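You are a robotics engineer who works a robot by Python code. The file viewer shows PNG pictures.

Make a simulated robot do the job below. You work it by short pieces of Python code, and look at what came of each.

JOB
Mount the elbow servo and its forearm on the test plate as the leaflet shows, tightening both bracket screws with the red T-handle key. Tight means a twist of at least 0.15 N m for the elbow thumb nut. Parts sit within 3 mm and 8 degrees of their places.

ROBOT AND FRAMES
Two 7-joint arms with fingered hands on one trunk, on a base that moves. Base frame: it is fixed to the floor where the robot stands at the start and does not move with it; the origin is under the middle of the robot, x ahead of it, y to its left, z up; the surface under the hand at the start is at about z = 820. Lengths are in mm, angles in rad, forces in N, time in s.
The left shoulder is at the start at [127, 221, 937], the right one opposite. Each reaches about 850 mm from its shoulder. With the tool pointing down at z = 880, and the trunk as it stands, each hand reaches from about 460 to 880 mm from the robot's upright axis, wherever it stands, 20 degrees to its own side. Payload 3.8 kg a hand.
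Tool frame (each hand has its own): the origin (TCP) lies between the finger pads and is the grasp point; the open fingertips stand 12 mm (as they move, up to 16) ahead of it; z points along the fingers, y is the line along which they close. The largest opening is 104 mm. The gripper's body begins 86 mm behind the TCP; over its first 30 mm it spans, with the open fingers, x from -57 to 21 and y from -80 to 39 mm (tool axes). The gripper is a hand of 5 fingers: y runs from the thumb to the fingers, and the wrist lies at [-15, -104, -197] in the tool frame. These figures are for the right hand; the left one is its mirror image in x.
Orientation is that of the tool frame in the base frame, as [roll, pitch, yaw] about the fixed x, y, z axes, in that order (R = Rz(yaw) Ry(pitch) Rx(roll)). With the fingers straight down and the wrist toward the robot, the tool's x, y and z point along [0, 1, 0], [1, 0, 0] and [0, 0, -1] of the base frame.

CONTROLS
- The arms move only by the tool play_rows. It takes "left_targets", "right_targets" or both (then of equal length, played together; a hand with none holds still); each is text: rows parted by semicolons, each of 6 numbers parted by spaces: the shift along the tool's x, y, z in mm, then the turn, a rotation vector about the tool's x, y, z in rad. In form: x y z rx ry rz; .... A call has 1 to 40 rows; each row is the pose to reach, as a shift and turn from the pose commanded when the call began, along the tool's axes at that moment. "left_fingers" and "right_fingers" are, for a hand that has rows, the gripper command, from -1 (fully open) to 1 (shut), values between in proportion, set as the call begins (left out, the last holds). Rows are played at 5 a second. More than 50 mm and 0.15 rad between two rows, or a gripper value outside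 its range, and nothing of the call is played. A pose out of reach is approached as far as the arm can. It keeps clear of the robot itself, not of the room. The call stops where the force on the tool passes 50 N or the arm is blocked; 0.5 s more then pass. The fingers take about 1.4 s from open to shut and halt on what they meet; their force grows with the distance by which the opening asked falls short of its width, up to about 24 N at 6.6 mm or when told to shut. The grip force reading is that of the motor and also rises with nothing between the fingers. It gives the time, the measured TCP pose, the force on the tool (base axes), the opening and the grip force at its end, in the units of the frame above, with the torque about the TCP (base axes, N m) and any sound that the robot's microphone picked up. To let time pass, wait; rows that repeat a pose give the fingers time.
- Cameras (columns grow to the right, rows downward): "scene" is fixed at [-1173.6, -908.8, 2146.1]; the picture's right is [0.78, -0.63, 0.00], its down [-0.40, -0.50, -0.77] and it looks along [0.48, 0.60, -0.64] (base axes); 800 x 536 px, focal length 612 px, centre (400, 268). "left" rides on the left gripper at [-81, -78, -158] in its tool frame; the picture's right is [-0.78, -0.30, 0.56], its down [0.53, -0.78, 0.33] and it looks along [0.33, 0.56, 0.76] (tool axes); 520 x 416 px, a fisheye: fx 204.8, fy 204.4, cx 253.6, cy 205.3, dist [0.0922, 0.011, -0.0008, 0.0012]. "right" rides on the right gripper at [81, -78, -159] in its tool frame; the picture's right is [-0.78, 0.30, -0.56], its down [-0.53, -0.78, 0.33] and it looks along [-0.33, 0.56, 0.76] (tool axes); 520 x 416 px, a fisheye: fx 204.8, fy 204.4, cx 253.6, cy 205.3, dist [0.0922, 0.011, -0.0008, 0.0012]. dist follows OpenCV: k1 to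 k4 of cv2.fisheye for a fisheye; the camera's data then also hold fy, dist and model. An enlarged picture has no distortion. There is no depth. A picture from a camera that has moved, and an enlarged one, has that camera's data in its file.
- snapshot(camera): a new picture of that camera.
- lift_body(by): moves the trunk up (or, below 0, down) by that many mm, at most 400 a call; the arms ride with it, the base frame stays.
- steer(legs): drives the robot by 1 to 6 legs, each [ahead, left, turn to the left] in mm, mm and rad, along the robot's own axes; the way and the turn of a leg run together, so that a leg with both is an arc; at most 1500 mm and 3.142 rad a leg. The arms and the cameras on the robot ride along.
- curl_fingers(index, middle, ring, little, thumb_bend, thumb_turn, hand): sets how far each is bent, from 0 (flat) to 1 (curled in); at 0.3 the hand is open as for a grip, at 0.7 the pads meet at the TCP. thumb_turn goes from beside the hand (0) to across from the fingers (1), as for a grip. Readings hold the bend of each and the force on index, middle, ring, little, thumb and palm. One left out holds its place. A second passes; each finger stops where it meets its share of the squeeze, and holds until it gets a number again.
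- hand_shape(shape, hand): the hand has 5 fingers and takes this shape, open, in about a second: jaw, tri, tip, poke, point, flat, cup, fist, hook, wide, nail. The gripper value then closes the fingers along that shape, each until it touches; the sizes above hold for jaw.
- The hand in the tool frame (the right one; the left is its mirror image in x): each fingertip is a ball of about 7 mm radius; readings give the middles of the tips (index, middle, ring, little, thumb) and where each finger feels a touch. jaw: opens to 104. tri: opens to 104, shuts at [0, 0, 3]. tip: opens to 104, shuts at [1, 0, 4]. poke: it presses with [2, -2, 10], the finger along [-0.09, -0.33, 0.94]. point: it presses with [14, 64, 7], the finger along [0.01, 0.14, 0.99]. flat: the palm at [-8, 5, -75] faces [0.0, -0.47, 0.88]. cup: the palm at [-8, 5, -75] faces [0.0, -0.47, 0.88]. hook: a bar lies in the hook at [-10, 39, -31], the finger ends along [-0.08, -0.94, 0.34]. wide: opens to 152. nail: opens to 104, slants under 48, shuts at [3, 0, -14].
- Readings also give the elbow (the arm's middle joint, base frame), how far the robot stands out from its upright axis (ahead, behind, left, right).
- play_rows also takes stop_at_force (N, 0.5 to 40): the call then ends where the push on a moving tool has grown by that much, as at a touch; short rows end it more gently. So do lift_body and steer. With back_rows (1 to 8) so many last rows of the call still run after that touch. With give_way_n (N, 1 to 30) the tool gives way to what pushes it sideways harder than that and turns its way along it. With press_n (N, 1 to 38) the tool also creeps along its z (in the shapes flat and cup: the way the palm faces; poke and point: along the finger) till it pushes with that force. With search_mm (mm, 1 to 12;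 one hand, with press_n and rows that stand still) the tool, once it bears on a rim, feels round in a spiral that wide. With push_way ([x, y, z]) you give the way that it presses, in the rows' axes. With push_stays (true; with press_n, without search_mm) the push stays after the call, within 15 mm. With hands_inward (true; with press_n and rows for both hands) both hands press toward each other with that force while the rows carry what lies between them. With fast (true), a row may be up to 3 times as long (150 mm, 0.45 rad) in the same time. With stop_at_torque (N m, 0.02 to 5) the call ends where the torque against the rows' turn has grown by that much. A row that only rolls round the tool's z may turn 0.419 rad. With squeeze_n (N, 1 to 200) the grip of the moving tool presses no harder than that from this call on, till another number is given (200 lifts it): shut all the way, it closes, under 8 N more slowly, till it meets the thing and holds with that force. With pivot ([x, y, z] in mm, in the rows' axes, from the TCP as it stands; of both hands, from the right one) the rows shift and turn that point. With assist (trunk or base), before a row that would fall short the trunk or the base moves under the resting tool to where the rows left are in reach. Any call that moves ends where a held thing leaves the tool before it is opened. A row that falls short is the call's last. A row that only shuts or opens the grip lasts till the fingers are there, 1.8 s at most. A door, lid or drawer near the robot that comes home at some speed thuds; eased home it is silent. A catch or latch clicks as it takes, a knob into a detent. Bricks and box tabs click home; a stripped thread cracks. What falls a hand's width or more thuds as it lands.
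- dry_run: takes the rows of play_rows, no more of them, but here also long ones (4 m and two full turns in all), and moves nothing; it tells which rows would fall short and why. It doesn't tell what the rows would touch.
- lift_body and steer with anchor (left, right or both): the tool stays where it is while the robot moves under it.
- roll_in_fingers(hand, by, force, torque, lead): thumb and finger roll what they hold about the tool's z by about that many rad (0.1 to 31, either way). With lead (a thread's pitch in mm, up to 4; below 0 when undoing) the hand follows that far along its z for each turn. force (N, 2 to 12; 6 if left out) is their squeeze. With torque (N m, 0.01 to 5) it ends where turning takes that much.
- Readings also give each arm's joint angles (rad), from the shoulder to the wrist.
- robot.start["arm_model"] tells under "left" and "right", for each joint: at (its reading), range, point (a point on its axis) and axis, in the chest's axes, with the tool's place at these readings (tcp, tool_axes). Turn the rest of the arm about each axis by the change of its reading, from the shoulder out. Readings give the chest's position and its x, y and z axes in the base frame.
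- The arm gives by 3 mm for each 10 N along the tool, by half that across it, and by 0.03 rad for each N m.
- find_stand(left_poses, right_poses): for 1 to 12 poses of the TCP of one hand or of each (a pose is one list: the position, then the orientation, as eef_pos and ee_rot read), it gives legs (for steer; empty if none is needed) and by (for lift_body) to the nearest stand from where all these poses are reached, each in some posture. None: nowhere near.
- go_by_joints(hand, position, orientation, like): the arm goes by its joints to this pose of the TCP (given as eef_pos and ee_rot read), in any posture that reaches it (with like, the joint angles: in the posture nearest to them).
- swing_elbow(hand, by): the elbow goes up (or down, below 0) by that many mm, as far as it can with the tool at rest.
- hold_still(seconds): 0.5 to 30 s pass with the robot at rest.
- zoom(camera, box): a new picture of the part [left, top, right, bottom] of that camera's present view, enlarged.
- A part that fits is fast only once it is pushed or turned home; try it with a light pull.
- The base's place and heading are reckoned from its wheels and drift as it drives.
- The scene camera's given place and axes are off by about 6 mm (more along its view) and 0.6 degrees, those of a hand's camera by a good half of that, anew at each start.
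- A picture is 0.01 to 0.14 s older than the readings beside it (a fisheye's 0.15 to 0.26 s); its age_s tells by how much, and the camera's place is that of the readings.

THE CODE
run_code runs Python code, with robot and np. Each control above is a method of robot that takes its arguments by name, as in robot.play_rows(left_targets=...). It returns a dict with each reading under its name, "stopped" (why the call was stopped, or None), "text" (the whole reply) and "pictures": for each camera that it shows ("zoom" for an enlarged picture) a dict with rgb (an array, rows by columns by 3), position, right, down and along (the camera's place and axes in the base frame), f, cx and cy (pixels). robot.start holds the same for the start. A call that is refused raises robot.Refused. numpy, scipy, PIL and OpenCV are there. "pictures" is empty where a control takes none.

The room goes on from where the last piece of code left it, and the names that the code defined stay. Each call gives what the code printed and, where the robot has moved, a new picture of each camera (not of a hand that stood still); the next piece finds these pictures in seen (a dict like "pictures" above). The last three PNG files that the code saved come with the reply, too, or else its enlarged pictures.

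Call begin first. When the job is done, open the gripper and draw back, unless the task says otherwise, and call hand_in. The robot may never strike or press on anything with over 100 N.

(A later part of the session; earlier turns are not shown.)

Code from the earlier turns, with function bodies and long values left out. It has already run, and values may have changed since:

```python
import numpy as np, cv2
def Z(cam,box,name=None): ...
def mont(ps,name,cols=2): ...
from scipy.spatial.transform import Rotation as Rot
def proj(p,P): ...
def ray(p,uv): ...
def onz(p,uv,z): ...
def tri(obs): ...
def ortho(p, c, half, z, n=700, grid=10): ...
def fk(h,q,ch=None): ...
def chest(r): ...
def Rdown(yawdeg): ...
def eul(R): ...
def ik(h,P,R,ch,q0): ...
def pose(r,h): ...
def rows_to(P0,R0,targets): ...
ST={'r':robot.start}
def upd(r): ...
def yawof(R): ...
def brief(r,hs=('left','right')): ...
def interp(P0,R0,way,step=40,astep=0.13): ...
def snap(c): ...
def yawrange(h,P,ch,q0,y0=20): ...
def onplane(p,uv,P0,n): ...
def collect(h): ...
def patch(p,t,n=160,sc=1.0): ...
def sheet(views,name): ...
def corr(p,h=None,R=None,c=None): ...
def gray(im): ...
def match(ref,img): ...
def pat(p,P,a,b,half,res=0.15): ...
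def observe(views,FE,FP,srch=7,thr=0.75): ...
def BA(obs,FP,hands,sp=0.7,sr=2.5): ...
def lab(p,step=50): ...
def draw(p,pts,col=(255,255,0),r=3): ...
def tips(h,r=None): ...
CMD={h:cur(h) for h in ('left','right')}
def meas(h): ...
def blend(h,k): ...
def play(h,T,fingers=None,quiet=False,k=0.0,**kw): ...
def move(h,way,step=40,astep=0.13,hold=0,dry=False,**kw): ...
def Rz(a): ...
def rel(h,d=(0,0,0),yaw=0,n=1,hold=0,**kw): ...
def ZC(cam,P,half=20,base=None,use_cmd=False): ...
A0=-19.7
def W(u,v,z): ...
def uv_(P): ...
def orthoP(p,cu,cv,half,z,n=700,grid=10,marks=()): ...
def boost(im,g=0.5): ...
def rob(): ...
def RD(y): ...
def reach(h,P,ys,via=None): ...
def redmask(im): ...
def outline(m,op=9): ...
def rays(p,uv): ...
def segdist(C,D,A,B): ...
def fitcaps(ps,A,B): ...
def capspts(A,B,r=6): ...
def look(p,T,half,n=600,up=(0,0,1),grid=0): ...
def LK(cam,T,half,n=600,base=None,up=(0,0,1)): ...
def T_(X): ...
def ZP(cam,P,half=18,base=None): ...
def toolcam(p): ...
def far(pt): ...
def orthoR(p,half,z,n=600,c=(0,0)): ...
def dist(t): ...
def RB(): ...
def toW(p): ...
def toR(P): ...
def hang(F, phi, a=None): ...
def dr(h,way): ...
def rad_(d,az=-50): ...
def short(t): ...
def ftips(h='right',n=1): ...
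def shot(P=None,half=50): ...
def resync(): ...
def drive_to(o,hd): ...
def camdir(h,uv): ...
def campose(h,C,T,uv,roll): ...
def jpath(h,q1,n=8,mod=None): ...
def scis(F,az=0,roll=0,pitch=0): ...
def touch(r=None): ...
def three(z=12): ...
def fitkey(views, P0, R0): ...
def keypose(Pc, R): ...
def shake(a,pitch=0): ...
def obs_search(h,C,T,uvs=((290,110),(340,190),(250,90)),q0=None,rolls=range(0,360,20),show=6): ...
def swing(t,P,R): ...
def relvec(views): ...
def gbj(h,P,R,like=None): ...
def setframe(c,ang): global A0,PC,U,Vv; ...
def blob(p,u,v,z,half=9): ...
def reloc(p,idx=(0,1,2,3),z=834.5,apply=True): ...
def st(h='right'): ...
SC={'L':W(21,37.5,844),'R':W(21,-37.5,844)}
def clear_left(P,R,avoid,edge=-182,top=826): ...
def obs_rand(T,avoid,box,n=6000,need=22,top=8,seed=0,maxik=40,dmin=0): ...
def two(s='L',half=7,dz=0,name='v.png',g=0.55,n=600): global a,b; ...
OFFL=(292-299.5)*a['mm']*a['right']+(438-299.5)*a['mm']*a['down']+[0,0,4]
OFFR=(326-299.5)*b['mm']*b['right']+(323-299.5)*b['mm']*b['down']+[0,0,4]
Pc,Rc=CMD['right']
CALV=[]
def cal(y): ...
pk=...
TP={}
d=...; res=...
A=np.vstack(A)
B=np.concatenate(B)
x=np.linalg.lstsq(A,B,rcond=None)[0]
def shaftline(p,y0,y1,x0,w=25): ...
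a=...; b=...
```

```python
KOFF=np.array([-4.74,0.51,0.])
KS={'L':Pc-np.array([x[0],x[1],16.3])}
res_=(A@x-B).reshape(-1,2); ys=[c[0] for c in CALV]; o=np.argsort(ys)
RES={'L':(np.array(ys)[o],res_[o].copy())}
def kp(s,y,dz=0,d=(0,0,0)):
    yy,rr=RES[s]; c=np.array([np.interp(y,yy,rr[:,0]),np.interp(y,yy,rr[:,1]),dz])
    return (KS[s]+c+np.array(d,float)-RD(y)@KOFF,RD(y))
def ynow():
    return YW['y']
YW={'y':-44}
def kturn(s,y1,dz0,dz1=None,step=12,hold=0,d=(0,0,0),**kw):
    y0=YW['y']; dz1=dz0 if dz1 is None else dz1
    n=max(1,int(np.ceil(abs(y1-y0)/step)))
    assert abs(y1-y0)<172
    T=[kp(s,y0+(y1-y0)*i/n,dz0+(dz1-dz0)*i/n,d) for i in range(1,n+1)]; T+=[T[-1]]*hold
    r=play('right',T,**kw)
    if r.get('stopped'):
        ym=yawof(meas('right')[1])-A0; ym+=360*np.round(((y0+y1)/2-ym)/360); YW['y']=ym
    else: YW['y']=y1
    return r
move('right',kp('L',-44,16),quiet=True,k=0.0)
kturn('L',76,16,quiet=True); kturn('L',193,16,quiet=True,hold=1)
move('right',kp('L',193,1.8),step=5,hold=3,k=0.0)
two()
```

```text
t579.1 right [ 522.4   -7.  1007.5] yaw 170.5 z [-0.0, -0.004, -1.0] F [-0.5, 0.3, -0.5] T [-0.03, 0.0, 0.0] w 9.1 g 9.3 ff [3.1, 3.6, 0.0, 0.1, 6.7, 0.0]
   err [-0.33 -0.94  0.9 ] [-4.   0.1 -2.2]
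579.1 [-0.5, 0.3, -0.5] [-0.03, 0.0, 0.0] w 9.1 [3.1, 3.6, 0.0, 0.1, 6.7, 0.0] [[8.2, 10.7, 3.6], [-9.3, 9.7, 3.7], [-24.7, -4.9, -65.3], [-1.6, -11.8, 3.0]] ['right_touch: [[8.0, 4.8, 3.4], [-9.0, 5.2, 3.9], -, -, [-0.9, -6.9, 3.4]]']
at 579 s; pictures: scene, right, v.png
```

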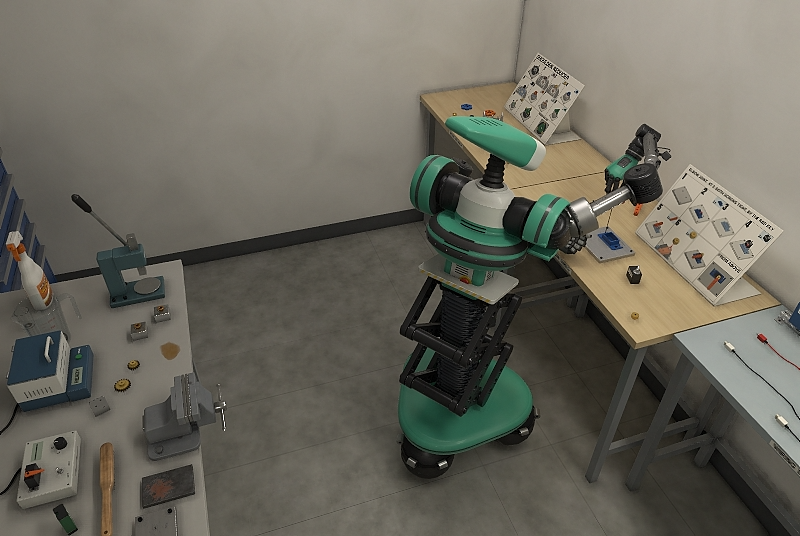

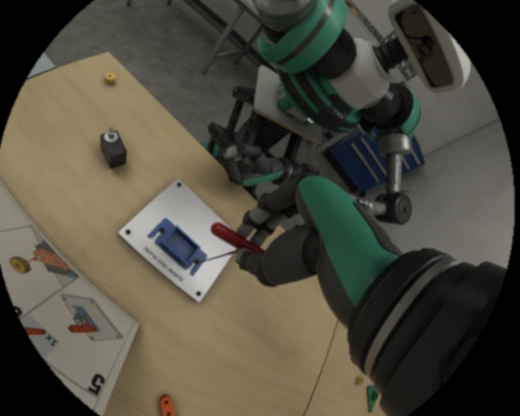

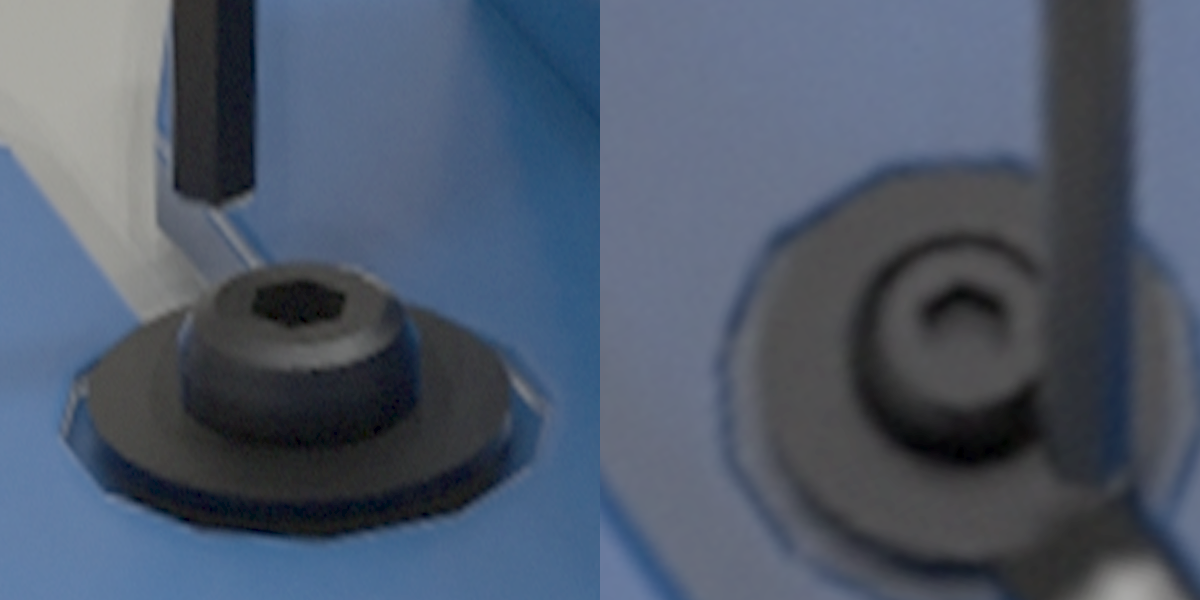

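```python
def toolray(p,uv,m):
    P,R=m; return R.T@(p['position']-P), R.T@ray(p,uv)
def tiptool(p,uv,m,z=158.5):
    o,d=toolray(p,uv,m); return o+d*(z-o[2])/d[2]
for y,a_,b_,m in CALV: print(y,tiptool(b_,pk[y][2],m))
print('now',tiptool(b,(487,440),meas('right')))
d,res=relvec([(a,(214,186),(299,301),SC['L']),(b,(487,440),(364,317),SC['L'])]); print(d,res)
print(CMD['right'][0],kp('L',193,1.8)[0],KS)
P,R=meas('right')
k1=LK('right',P+R@[-4,0,70],95,700); k2=LK('left',SC['L']+[0,0,25],45,700)
mont([k1,k2],'v.png')
```

```text
136 [ -3.64   0.95 158.5 ]
196 [ -5.14  -0.31 158.5 ]
76 [ -2.61   0.6  158.5 ]
16 [ -2.81  -1.36 158.5 ]
-44 [ -4.7  -2.4 158.5]
now [ -4.75  -2.84 158.5 ]
[-4.27  1.23 -0.9 ] [-0. -0. -0.  0.]
[ 522.73   -6.06 1006.6 ] [ 522.73   -6.06 1006.6 ] {'L': array([ 522.19,   -2.03, 1004.8 ])}
at 579 s; pictures: v.png
```

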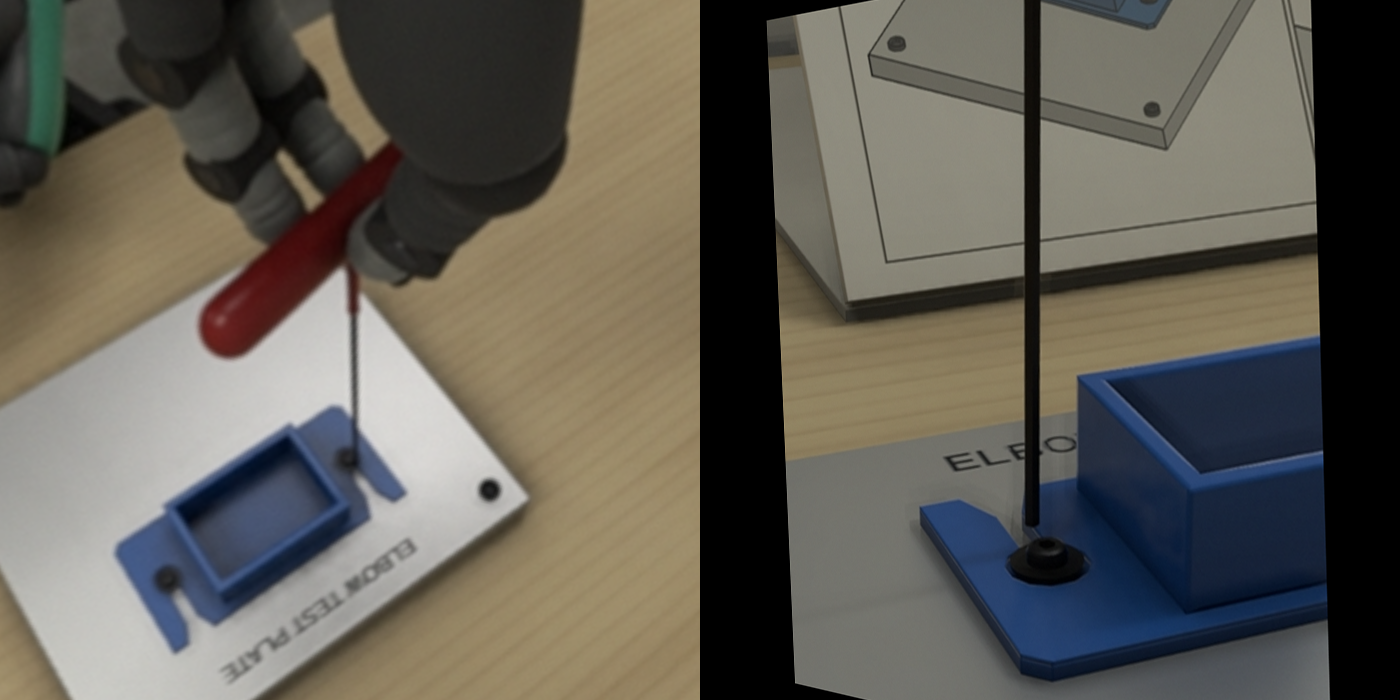

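```python
def keyview(name=None):
    p=robot.zoom(camera='right',box=[192,236,252,284])['pictures']['zoom']
    return p
KV=[keyview()]
print(KV[0]['rgb'].shape)
rel('right',[d[0],d[1],0.6],n=2,hold=3)
two()
KV.append(keyview())
mont(KV,'k.png')
```

```text
(520, 520, 3)
t580.2 right [ 518.1   -4.8 1007.6] yaw 170.5 z [0.002, -0.004, -1.0] F [-0.8, -0.1, -1.2] T [-0.01, 0.01, -0.01] w 9.1 g 8.8 ff [3.0, 3.7, 0.1, 0.0, 6.7, 0.0]
   err [-0.35  0.03  0.4 ] [-4.4 -1.9 -2.2]
580.2 [-0.8, -0.1, -1.2] [-0.01, 0.01, -0.01] w 9.1 [3.0, 3.7, 0.1, 0.0, 6.7, 0.0] [[8.2, 10.7, 3.6], [-9.3, 9.7, 3.7], [-24.7, -4.9, -65.3], [-1.6, -11.8, 3.0]] ['right_touch: [[8.2, 5.2, 3.2], [-8.7, 4.5, 4.0], -, -, [-1.2, -7.4, 3.9]]']
at 580 s; pictures: scene, right, v.png, k.png
```

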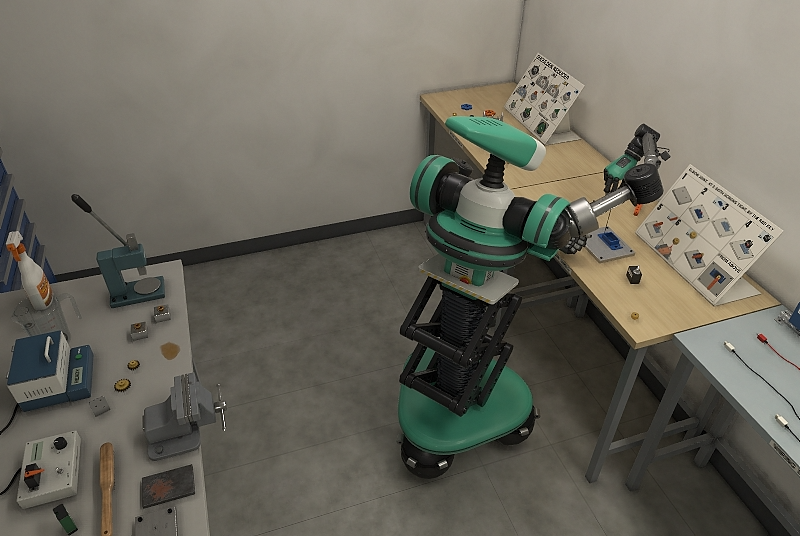

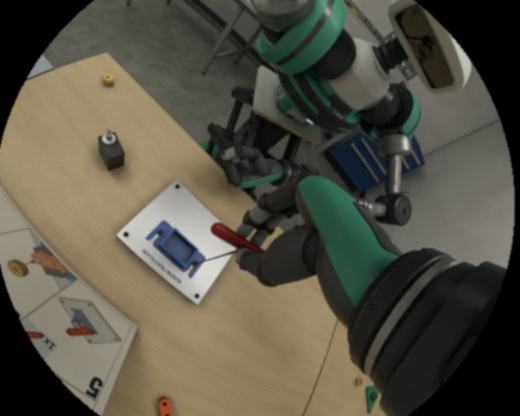

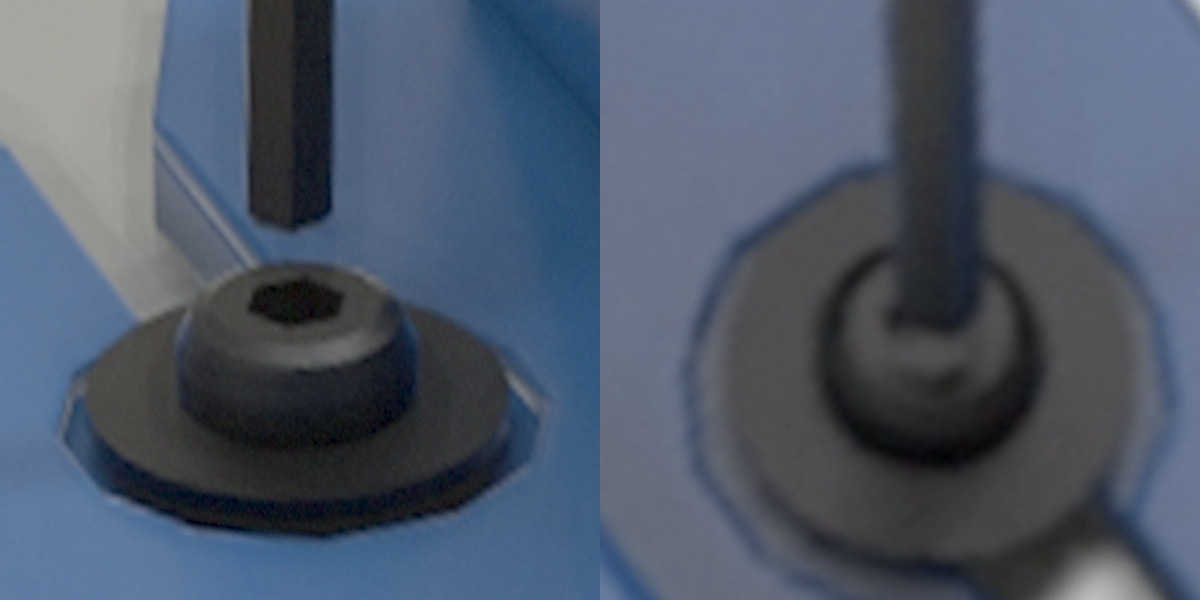

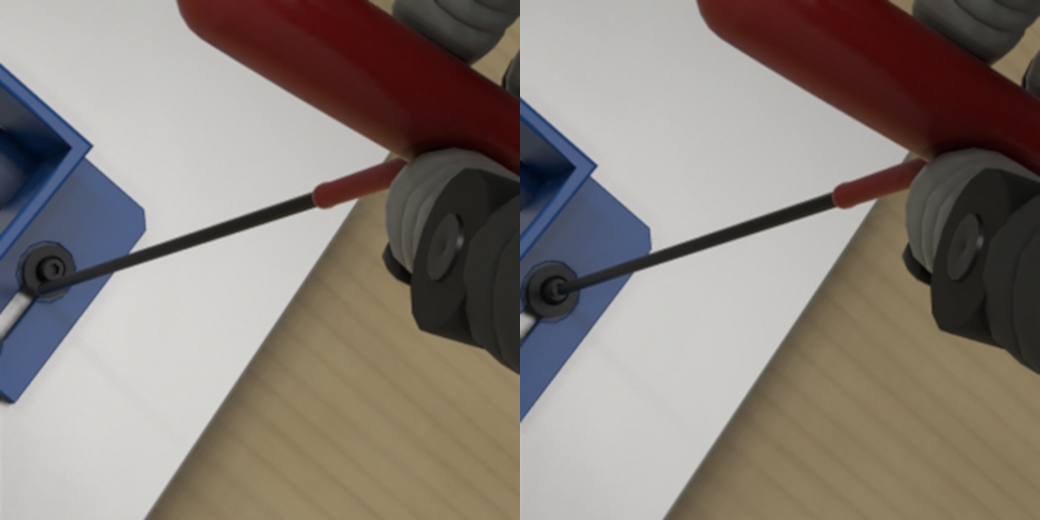

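```python
d,res=relvec([(a,(290,211),(297,301),SC['L']),(b,(338,293),(330,330),SC['L'])]); print(d,res)
rel('right',[d[0],d[1],d[2]+0.8],n=2,hold=2,quiet=True)
PIN=CMD['right']
two(name='v0.png')
r=rel('right',[0,0,-2.4],n=4,hold=2)
two()
```

```text
[-0.1  -0.15 -2.43] [ 0.02  0.    0.02 -0.  ]
581.1 [-0.7, 0.8, -0.8] [-0.04, -0.02, 0.0] w 9.1 [3.1, 3.7, 0.0, 0.0, 6.8, 0.0] [[8.2, 10.7, 3.6], [-9.3, 9.7, 3.7], [-24.7, -4.9, -65.3], [-1.6, -11.8, 3.0]] ['right_touch: [[8.4, 5.0, 4.3], [-8.9, 4.4, 4.0], -, -, [-0.7, -7.8, 4.2]]'] 
t582.4 right [ 516.3   -4.6 1004.1] yaw 170.5 z [0.002, -0.004, -1.0] F [0.8, 0.3, 4.4] T [-0.01, 0.01, -0.01] w 9.3 g 8.6 ff [3.7, 4.4, 0.0, 0.0, 8.3, 0.0]
   err [-2.05  0.38  0.93] [-4.4 -1.9 -2.2]
582.4 [0.8, 0.3, 4.4] [-0.01, 0.01, -0.01] w 9.3 [3.7, 4.4, 0.0, 0.0, 8.3, 0.0] [[8.2, 10.7, 3.6], [-8.9, 9.3, 3.1], [-24.7, -4.9, -65.3], [-1.6, -11.8, 3.0]] ['right_touch: [[8.4, 5.5, 3.6], [-9.4, 5.0, 3.6], -, -, [-1.3, -6.3, 3.2]]']
at 582 s; pictures: scene, v0.png, v.png
```

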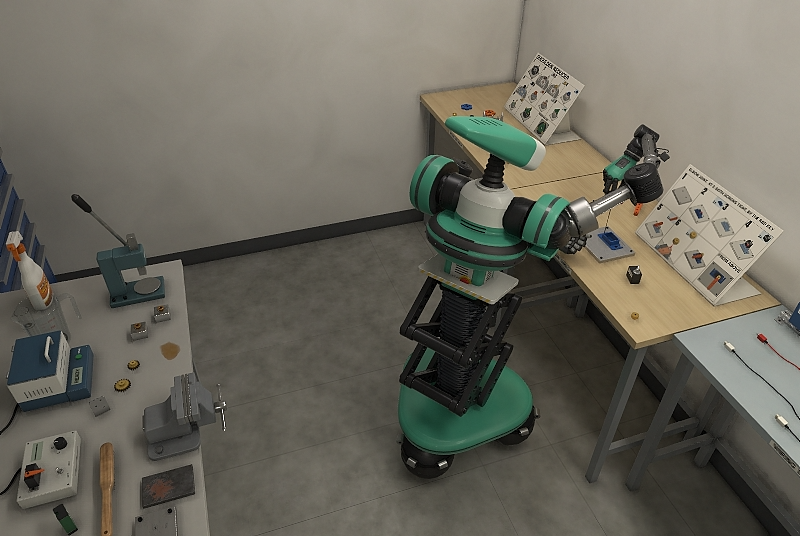

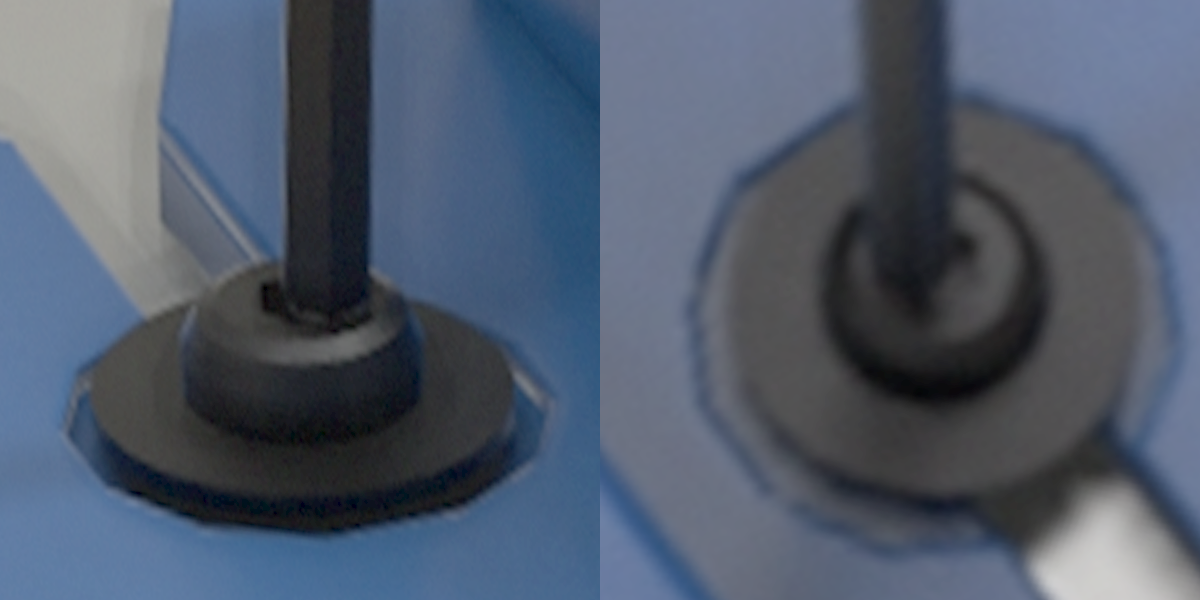

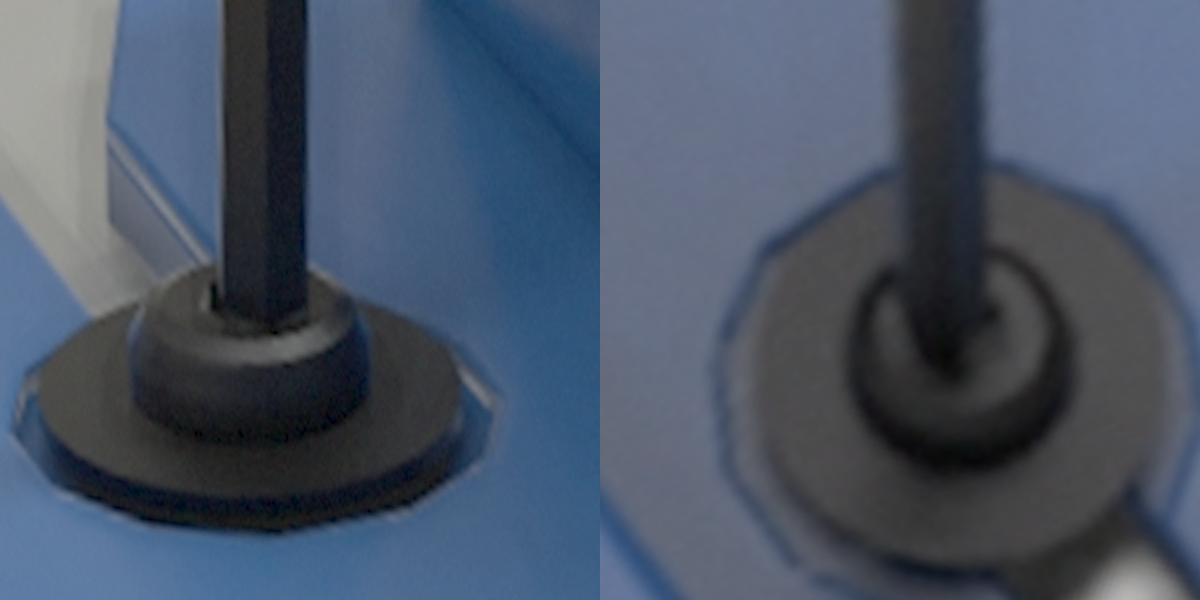

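```python
rel('right',[0,0,2.5],n=2,hold=1,quiet=True)
P0,R0=CMD['right']; K=P0+R0@KOFF
R1=Rz(-6)@R0
move('right',(K-0.45*a['right']-R1@KOFF,R1),hold=3,k=0.0); YW['y']=187
two()
```

```text
t584.0 right [ 517.8   -4.3 1004.2] yaw 164.7 z [0.0, -0.005, -1.0] F [-0.1, 0.7, -0.7] T [-0.01, 0.0, -0.02] w 9.2 g 9.1 ff [3.1, 3.7, 0.1, 0.0, 7.2, 0.0]
   err [-0.36  0.3  -1.47] [-5.2 -0.2  1.5]
584.0 [-0.1, 0.7, -0.7] [-0.01, 0.0, -0.02] w 9.2 [3.1, 3.7, 0.1, 0.0, 7.2, 0.0] [[8.2, 10.7, 3.6], [-8.9, 9.3, 3.1], [-24.7, -4.9, -65.3], [-1.6, -11.8, 3.0]] ['right_touch: [[7.7, 4.8, 3.8], [-9.2, 4.8, 3.8], -, -, [-1.0, -7.1, 3.8]]']
at 584 s; pictures: scene, right, v.png
```

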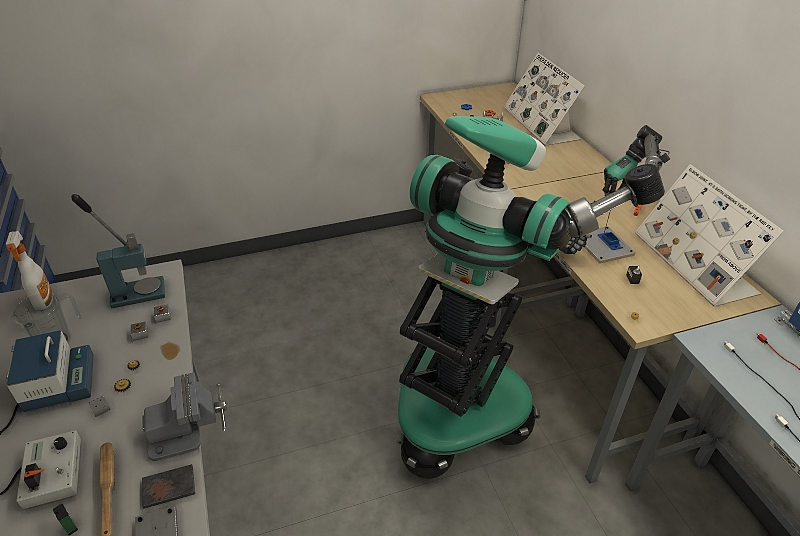

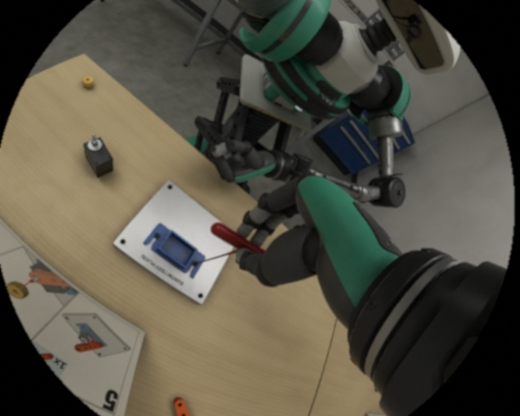

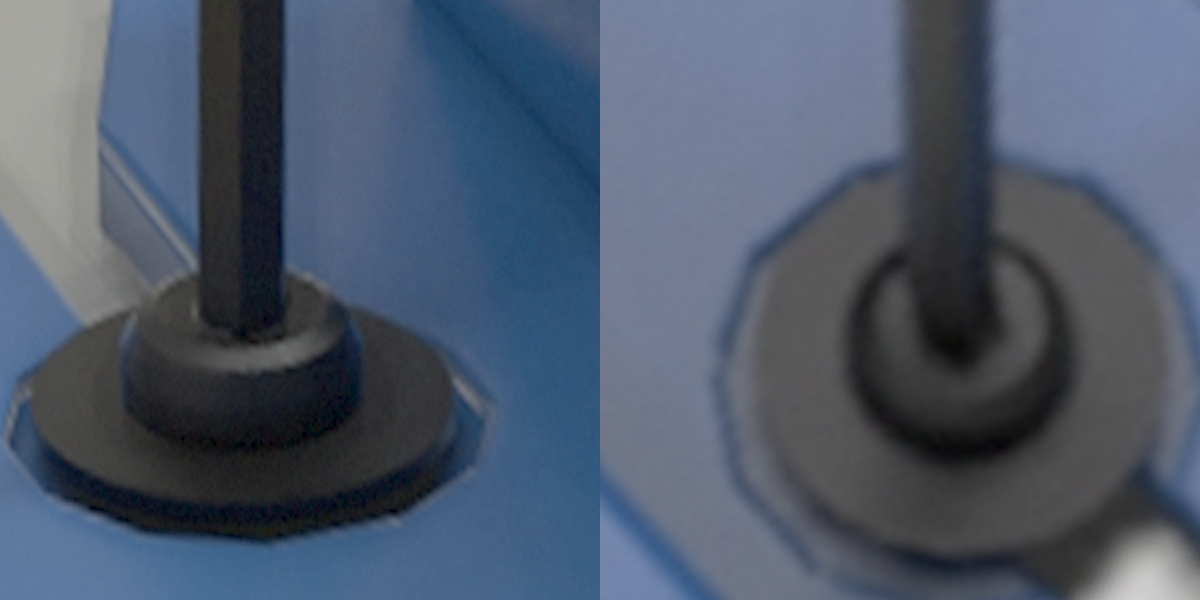

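```python
PIN=CMD['right']
def dn(dz,n=1,hold=3,**kw):
    r=rel('right',[0,0,-dz],n=n,hold=hold,quiet=True,**kw)
    ex=[k for k in r if 'mean' in k]
    print(round(CMD['right'][0][2],1),r['right_force'],[(k,r[k]) for k in ex],r['right_finger forces'],r.get('heard') or '')
for i in range(3): dn(0.5)
two()
print(ST['r']['text'])
```

```text
1005.2 [-0.7, 0.3, 0.6] [('left_mean force', [0.06, 0.03, 0.26]), ('right_mean force', [-0.34, -0.18, -0.13])] [3.1, 3.7, 0.0, 0.0, 7.1, 0.0] 
1004.7 [-0.8, -0.3, 1.1] [('left_mean force', [-0.21, -0.13, -0.06]), ('right_mean force', [0.19, 0.01, -0.42])] [3.1, 3.8, 0.0, 0.1, 7.1, 0.1] 
1004.2 [0.4, 0.4, 1.5] [('left_mean force', [0.16, -0.14, -0.01]), ('right_mean force', [-0.23, -0.13, 0.67])] [3.2, 4.2, 0.0, 0.0, 7.3, 0.1] 
586.7 [0.4, 0.4, 1.5] [0.0, -0.01, 0.02] w 9.2 [3.2, 4.2, 0.0, 0.0, 7.3, 0.1] [[8.2, 10.7, 3.6], [-8.9, 9.3, 3.1], [-24.7, -4.9, -65.3], [-1.6, -11.8, 3.0]] ['right_touch: [[8.4, 5.6, 4.3], [-9.0, 4.3, 4.0], -, -, [-0.9, -6.9, 2.7]]'] 
time_s: 586.7
left_eef_pos: [331.1, -44.4, 930.7]
left_ee_rot: [-0.945, 0.718, -2.875]
left_force: [0.1, -0.2, -0.5]
left_mean force: [0.16, -0.14, -0.01]
left_wrist_torque: [-0.02, 0.0, 0.0]
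left_grip_width: 96.3
left_gripper_force: 0.0
left_shape: fist
left_bend: [1.0, 1.0, 1.0, 1.0, 0.85, 0.84]
left_finger forces: [0.1, 0.0, 0.1, 0.0, 0.1, 0.0]
left_fingertips: [[-6.3, -4.9, -57.4], [10.3, -6.7, -57.2], [25.5, -9.7, -61.8], [36.7, -9.8, -67.5], [-20.0, 18.6, -19.5]]
left_joint angles: [1.426, 0.274, -1.848, 1.946, 2.037, 0.302, 1.517]
left_elbow: [244.5, 491.3, 979.2]
right_eef_pos: [516.7, -5.3, 1005.1]
right_ee_rot: [-3.14, -0.003, -1.837]
right_force: [0.4, 0.4, 1.5]
right_mean force: [-0.23, -0.13, 0.67]
right_wrist_torque: [0.0, -0.01, 0.02]
right_grip_width: 9.2
right_gripper_force: 9.2
right_shape: tri
right_bend: [0.68, 0.68, 1.0, 1.0, 0.66, 1.0]
right_finger forces: [3.2, 4.2, 0.0, 0.0, 7.3, 0.1]
right_fingertips: [[8.2, 10.7, 3.6], [-8.9, 9.3, 3.1], [-24.7, -4.9, -65.3], [-36.7, -4.5, -70.9], [-1.6, -11.8, 3.0]]
right_touch: [[8.4, 5.6, 4.3], [-9.0, 4.3, 4.0], -, -, [-0.9, -6.9, 2.7]]
right_joint angles: [-0.737, 2.416, 0.901, 1.248, 2.569, -1.93, -2.206]
right_elbow: [333.6, -179.3, 1205.7]
right joints allow a turn about the tool's z of: [4.887, -0.349]
trunk travel left (down, up): [-171.0, 285.0]
robot x, y, heading: [-23.6, 144.4, 0.233]
stands out: [648.0, 389.0, 334.0, 473.0]
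chest position: [9.3, 153.0, 1095.1]
chest axes: [[0.95, 0.2283, -0.2129], [-0.2337, 0.9723, 0.0001], [0.207, 0.0497, 0.9771]]
at 587 s; pictures: scene, v.png
```

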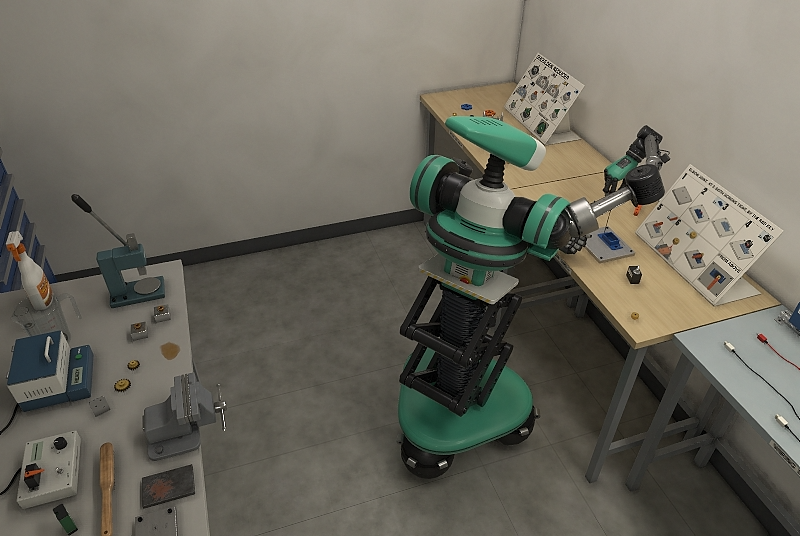

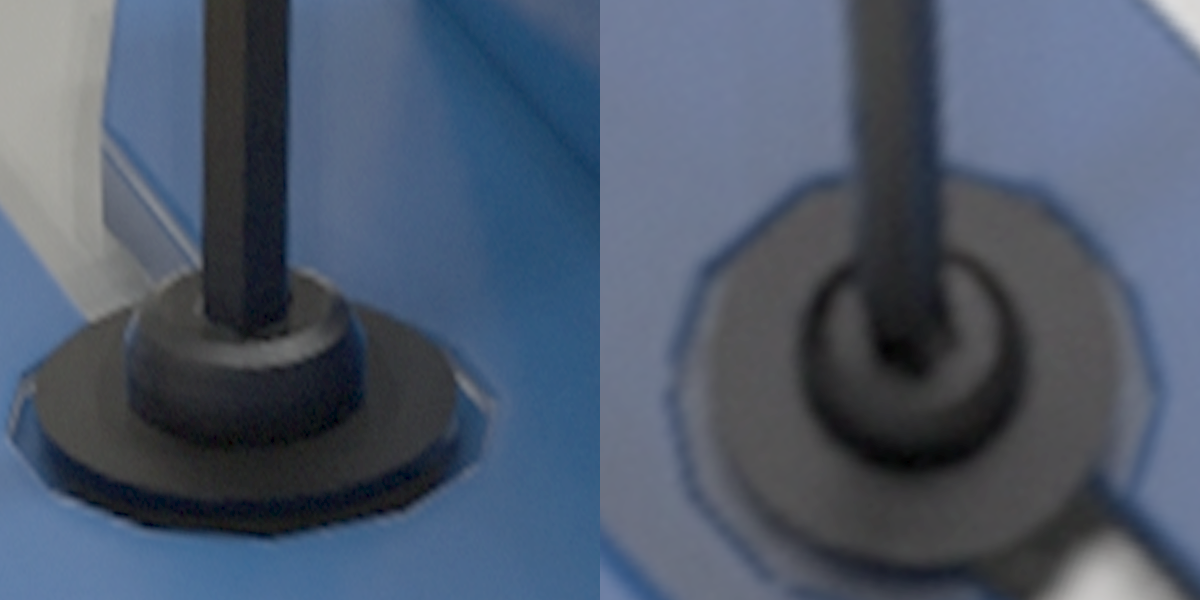

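```python
k0=keyview()
dn(0.5,hold=5)
two(half=5,g=0.45)
k1=keyview(); mont([KV[1],k0,k1],'k.png',3)
```

```text
1003.7 [-0.3, -0.1, 2.6] [('left_mean force', [0.06, 0.1, -0.13]), ('right_mean force', [0.27, 0.03, 2.71])] [3.4, 4.3, 0.0, 0.0, 7.8, 0.1] 
588.0 [-0.3, -0.1, 2.6] [0.0, -0.01, -0.02] w 9.2 [3.4, 4.3, 0.0, 0.0, 7.8, 0.1] [[8.2, 10.7, 3.6], [-8.9, 9.3, 3.1], [-24.7, -4.9, -65.3], [-1.6, -11.8, 3.0]] ['right_touch: [[7.9, 5.8, 4.0], [-9.4, 6.0, 3.5], -, -, [-1.3, -6.8, 3.8]]']
at 588 s; pictures: scene, v.png, k.png
```

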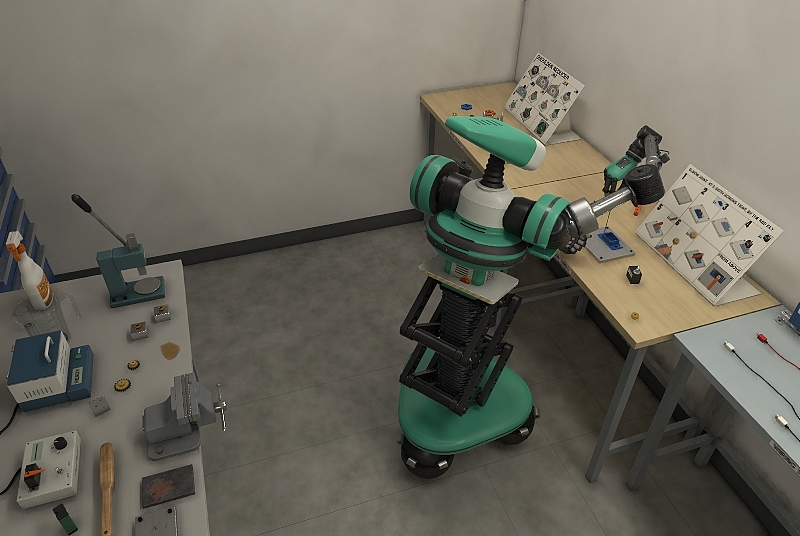

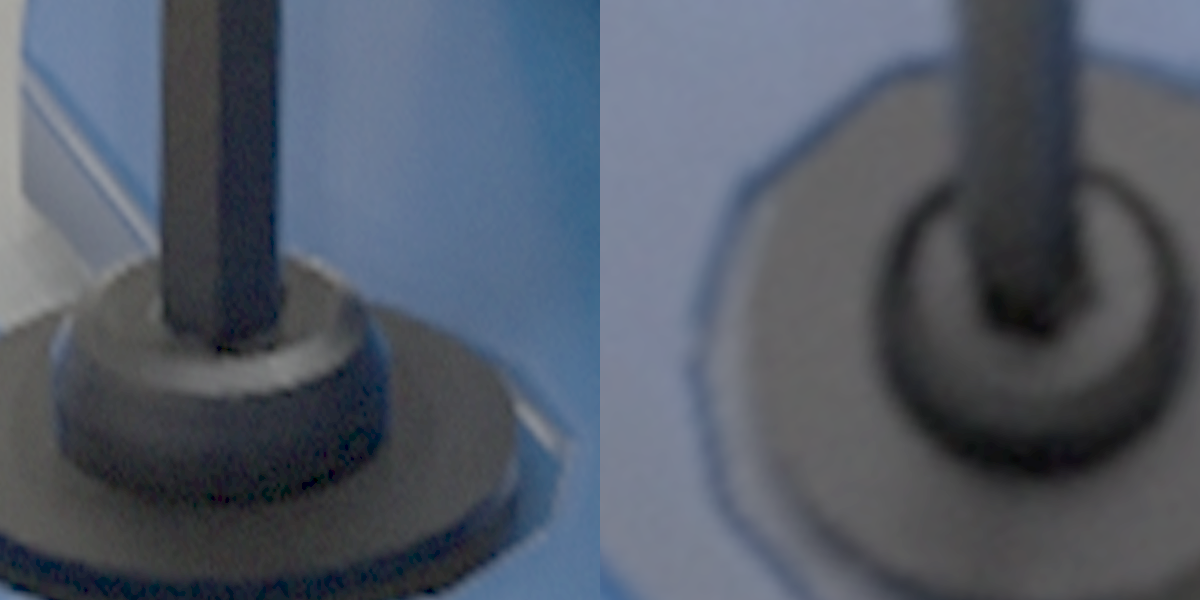

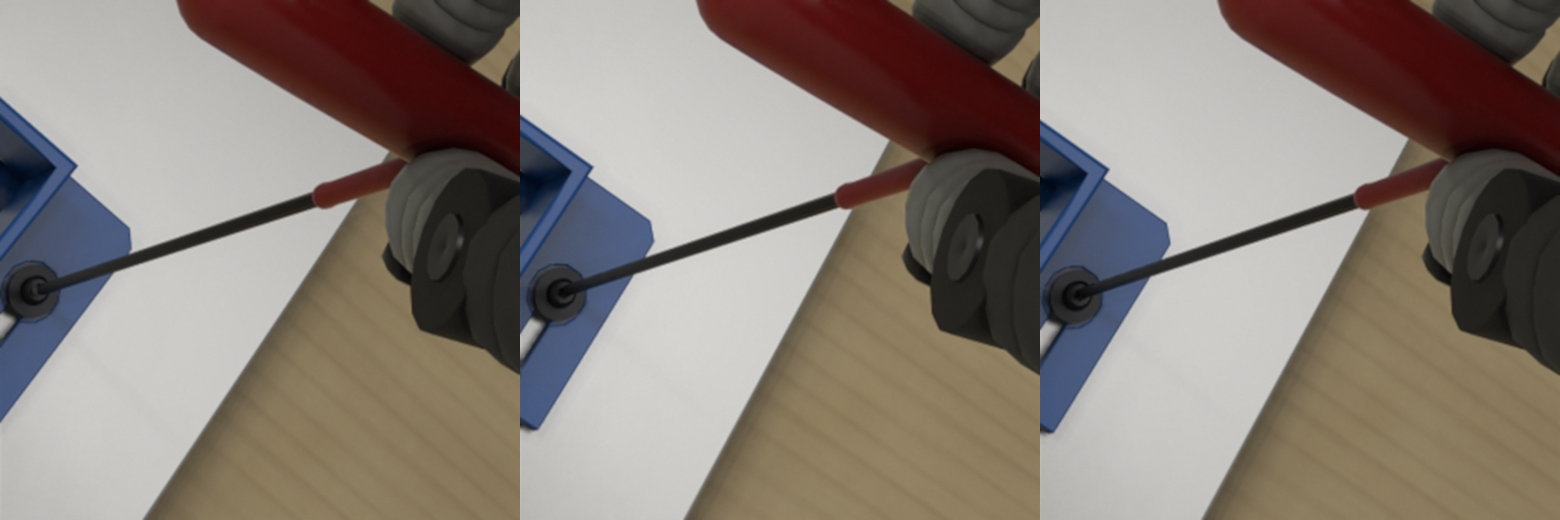

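```python
def tipoff(s):
    P,R=CMD['right']; yy,rr=RES[s]; y=YW['y']; c=np.array([np.interp(y,yy,rr[:,0]),np.interp(y,yy,rr[:,1]),0])
    t=R.T@(KS[s]+c-P); return np.array([t[0],t[1],0]),P[2]-KS[s][2]
KOFF0=KOFF.copy()
KOFF,dz=tipoff('L'); print(KOFF,dz)
def sm():
    r=ST['r']; print('t',r['time_s'],'y',round(YW['y'],1),'z',round(CMD['right'][0][2],1),'F',r.get('right_mean force',r['right_force']),'T',r['right_wrist_torque'],'w',r['right_grip_width'],[r['right_finger forces'][i] for i in (0,1,4)],r.get('heard') or '',r.get('stopped') or '')
for y in (179,171,162):
    kturn('L',y,dz,step=4,hold=3,quiet=True); sm()
two(half=7,g=0.45)
```

```text
[-4.33 -3.65  0.  ] -1.1339764667667396
t 589.1 y 179 z 1003.7 F [0.25, 0.09, 3.39] T [0.01, -0.04, 0.01] w 9.2 [3.3, 4.4, 8.0]  
t 590.2 y 171 z 1003.7 F [0.1, -0.17, 3.33] T [0.05, 0.03, 0.01] w 9.2 [3.2, 4.3, 7.9]  
t 591.5 y 162 z 1003.7 F [0.03, -0.04, 3.17] T [-0.02, 0.0, 0.03] w 9.2 [3.2, 4.4, 7.9]  
591.5 [-0.9, -0.4, 3.3] [-0.02, 0.0, 0.03] w 9.2 [3.2, 4.4, 0.0, 0.1, 7.9, 0.0] [[8.2, 10.7, 3.6], [-8.9, 9.3, 3.1], [-24.7, -4.9, -65.3], [-1.6, -11.8, 3.0]] ['right_touch: [[8.5, 4.8, 4.8], [-8.8, 4.8, 3.6], -, -, [-1.3, -6.7, 3.8]]']
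at 592 s; pictures: scene, right, v.png
```

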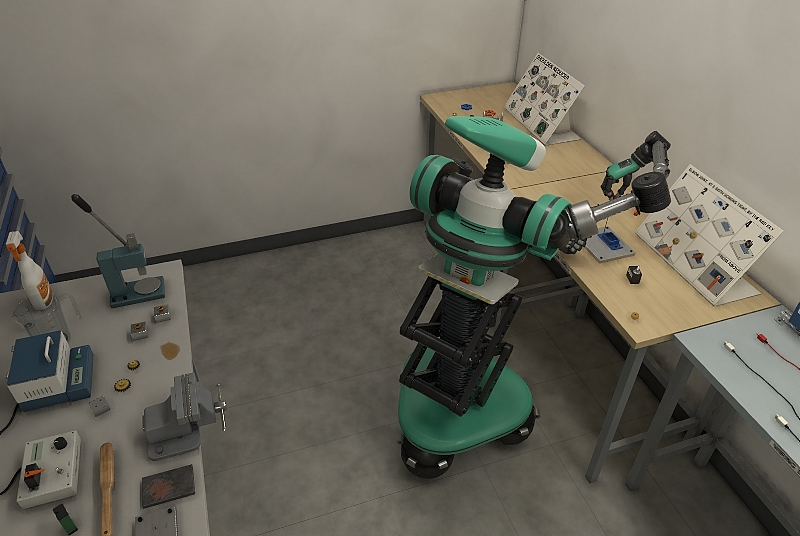

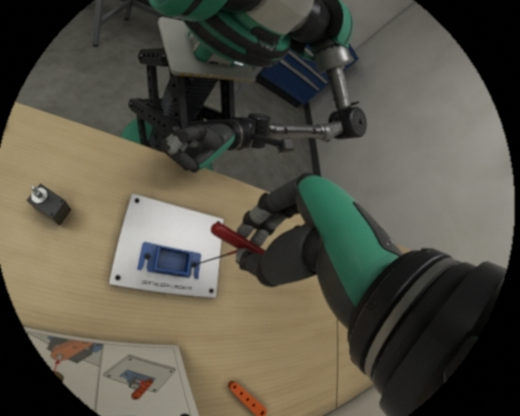

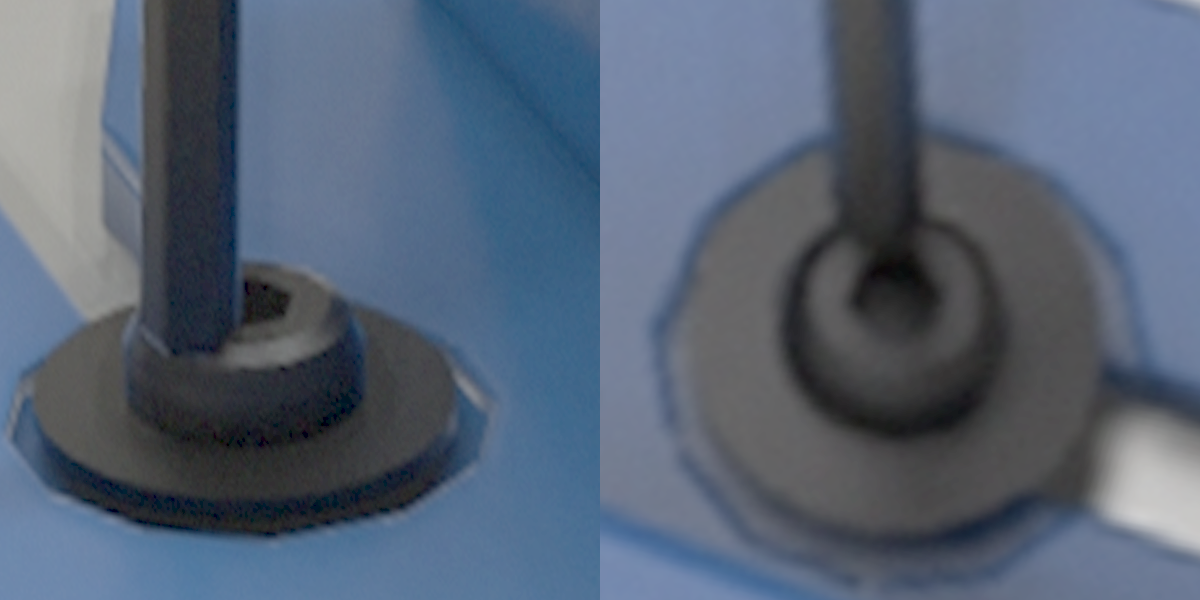

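```python
kturn('L',162,4,hold=0,quiet=True)
kturn('L',127,4,hold=3,quiet=True); sm()
two(half=9,dz=2,g=0.5)
k2=keyview(); mont([k1,k2],'k.png',2)
```

```text
t 593.7 y 127 z 1008.8 F [-0.11, 0.08, -0.15] T [0.03, 0.01, 0.0] w 8.6 [3.0, 3.7, 6.8]  
593.7 [0.0, 0.2, -0.4] [0.03, 0.01, 0.0] w 8.6 [3.0, 3.7, 0.0, 0.1, 6.8, 0.0] [[8.7, 9.8, 3.9], [-9.7, 10.0, 4.1], [-24.7, -4.9, -65.3], [-1.6, -11.8, 3.0]] ['right_touch: [[8.8, 5.2, 4.1], [-8.6, 6.0, 3.1], -, -, [-0.5, -6.7, 3.6]]']
at 594 s; pictures: scene, right, v.png, k.png
```

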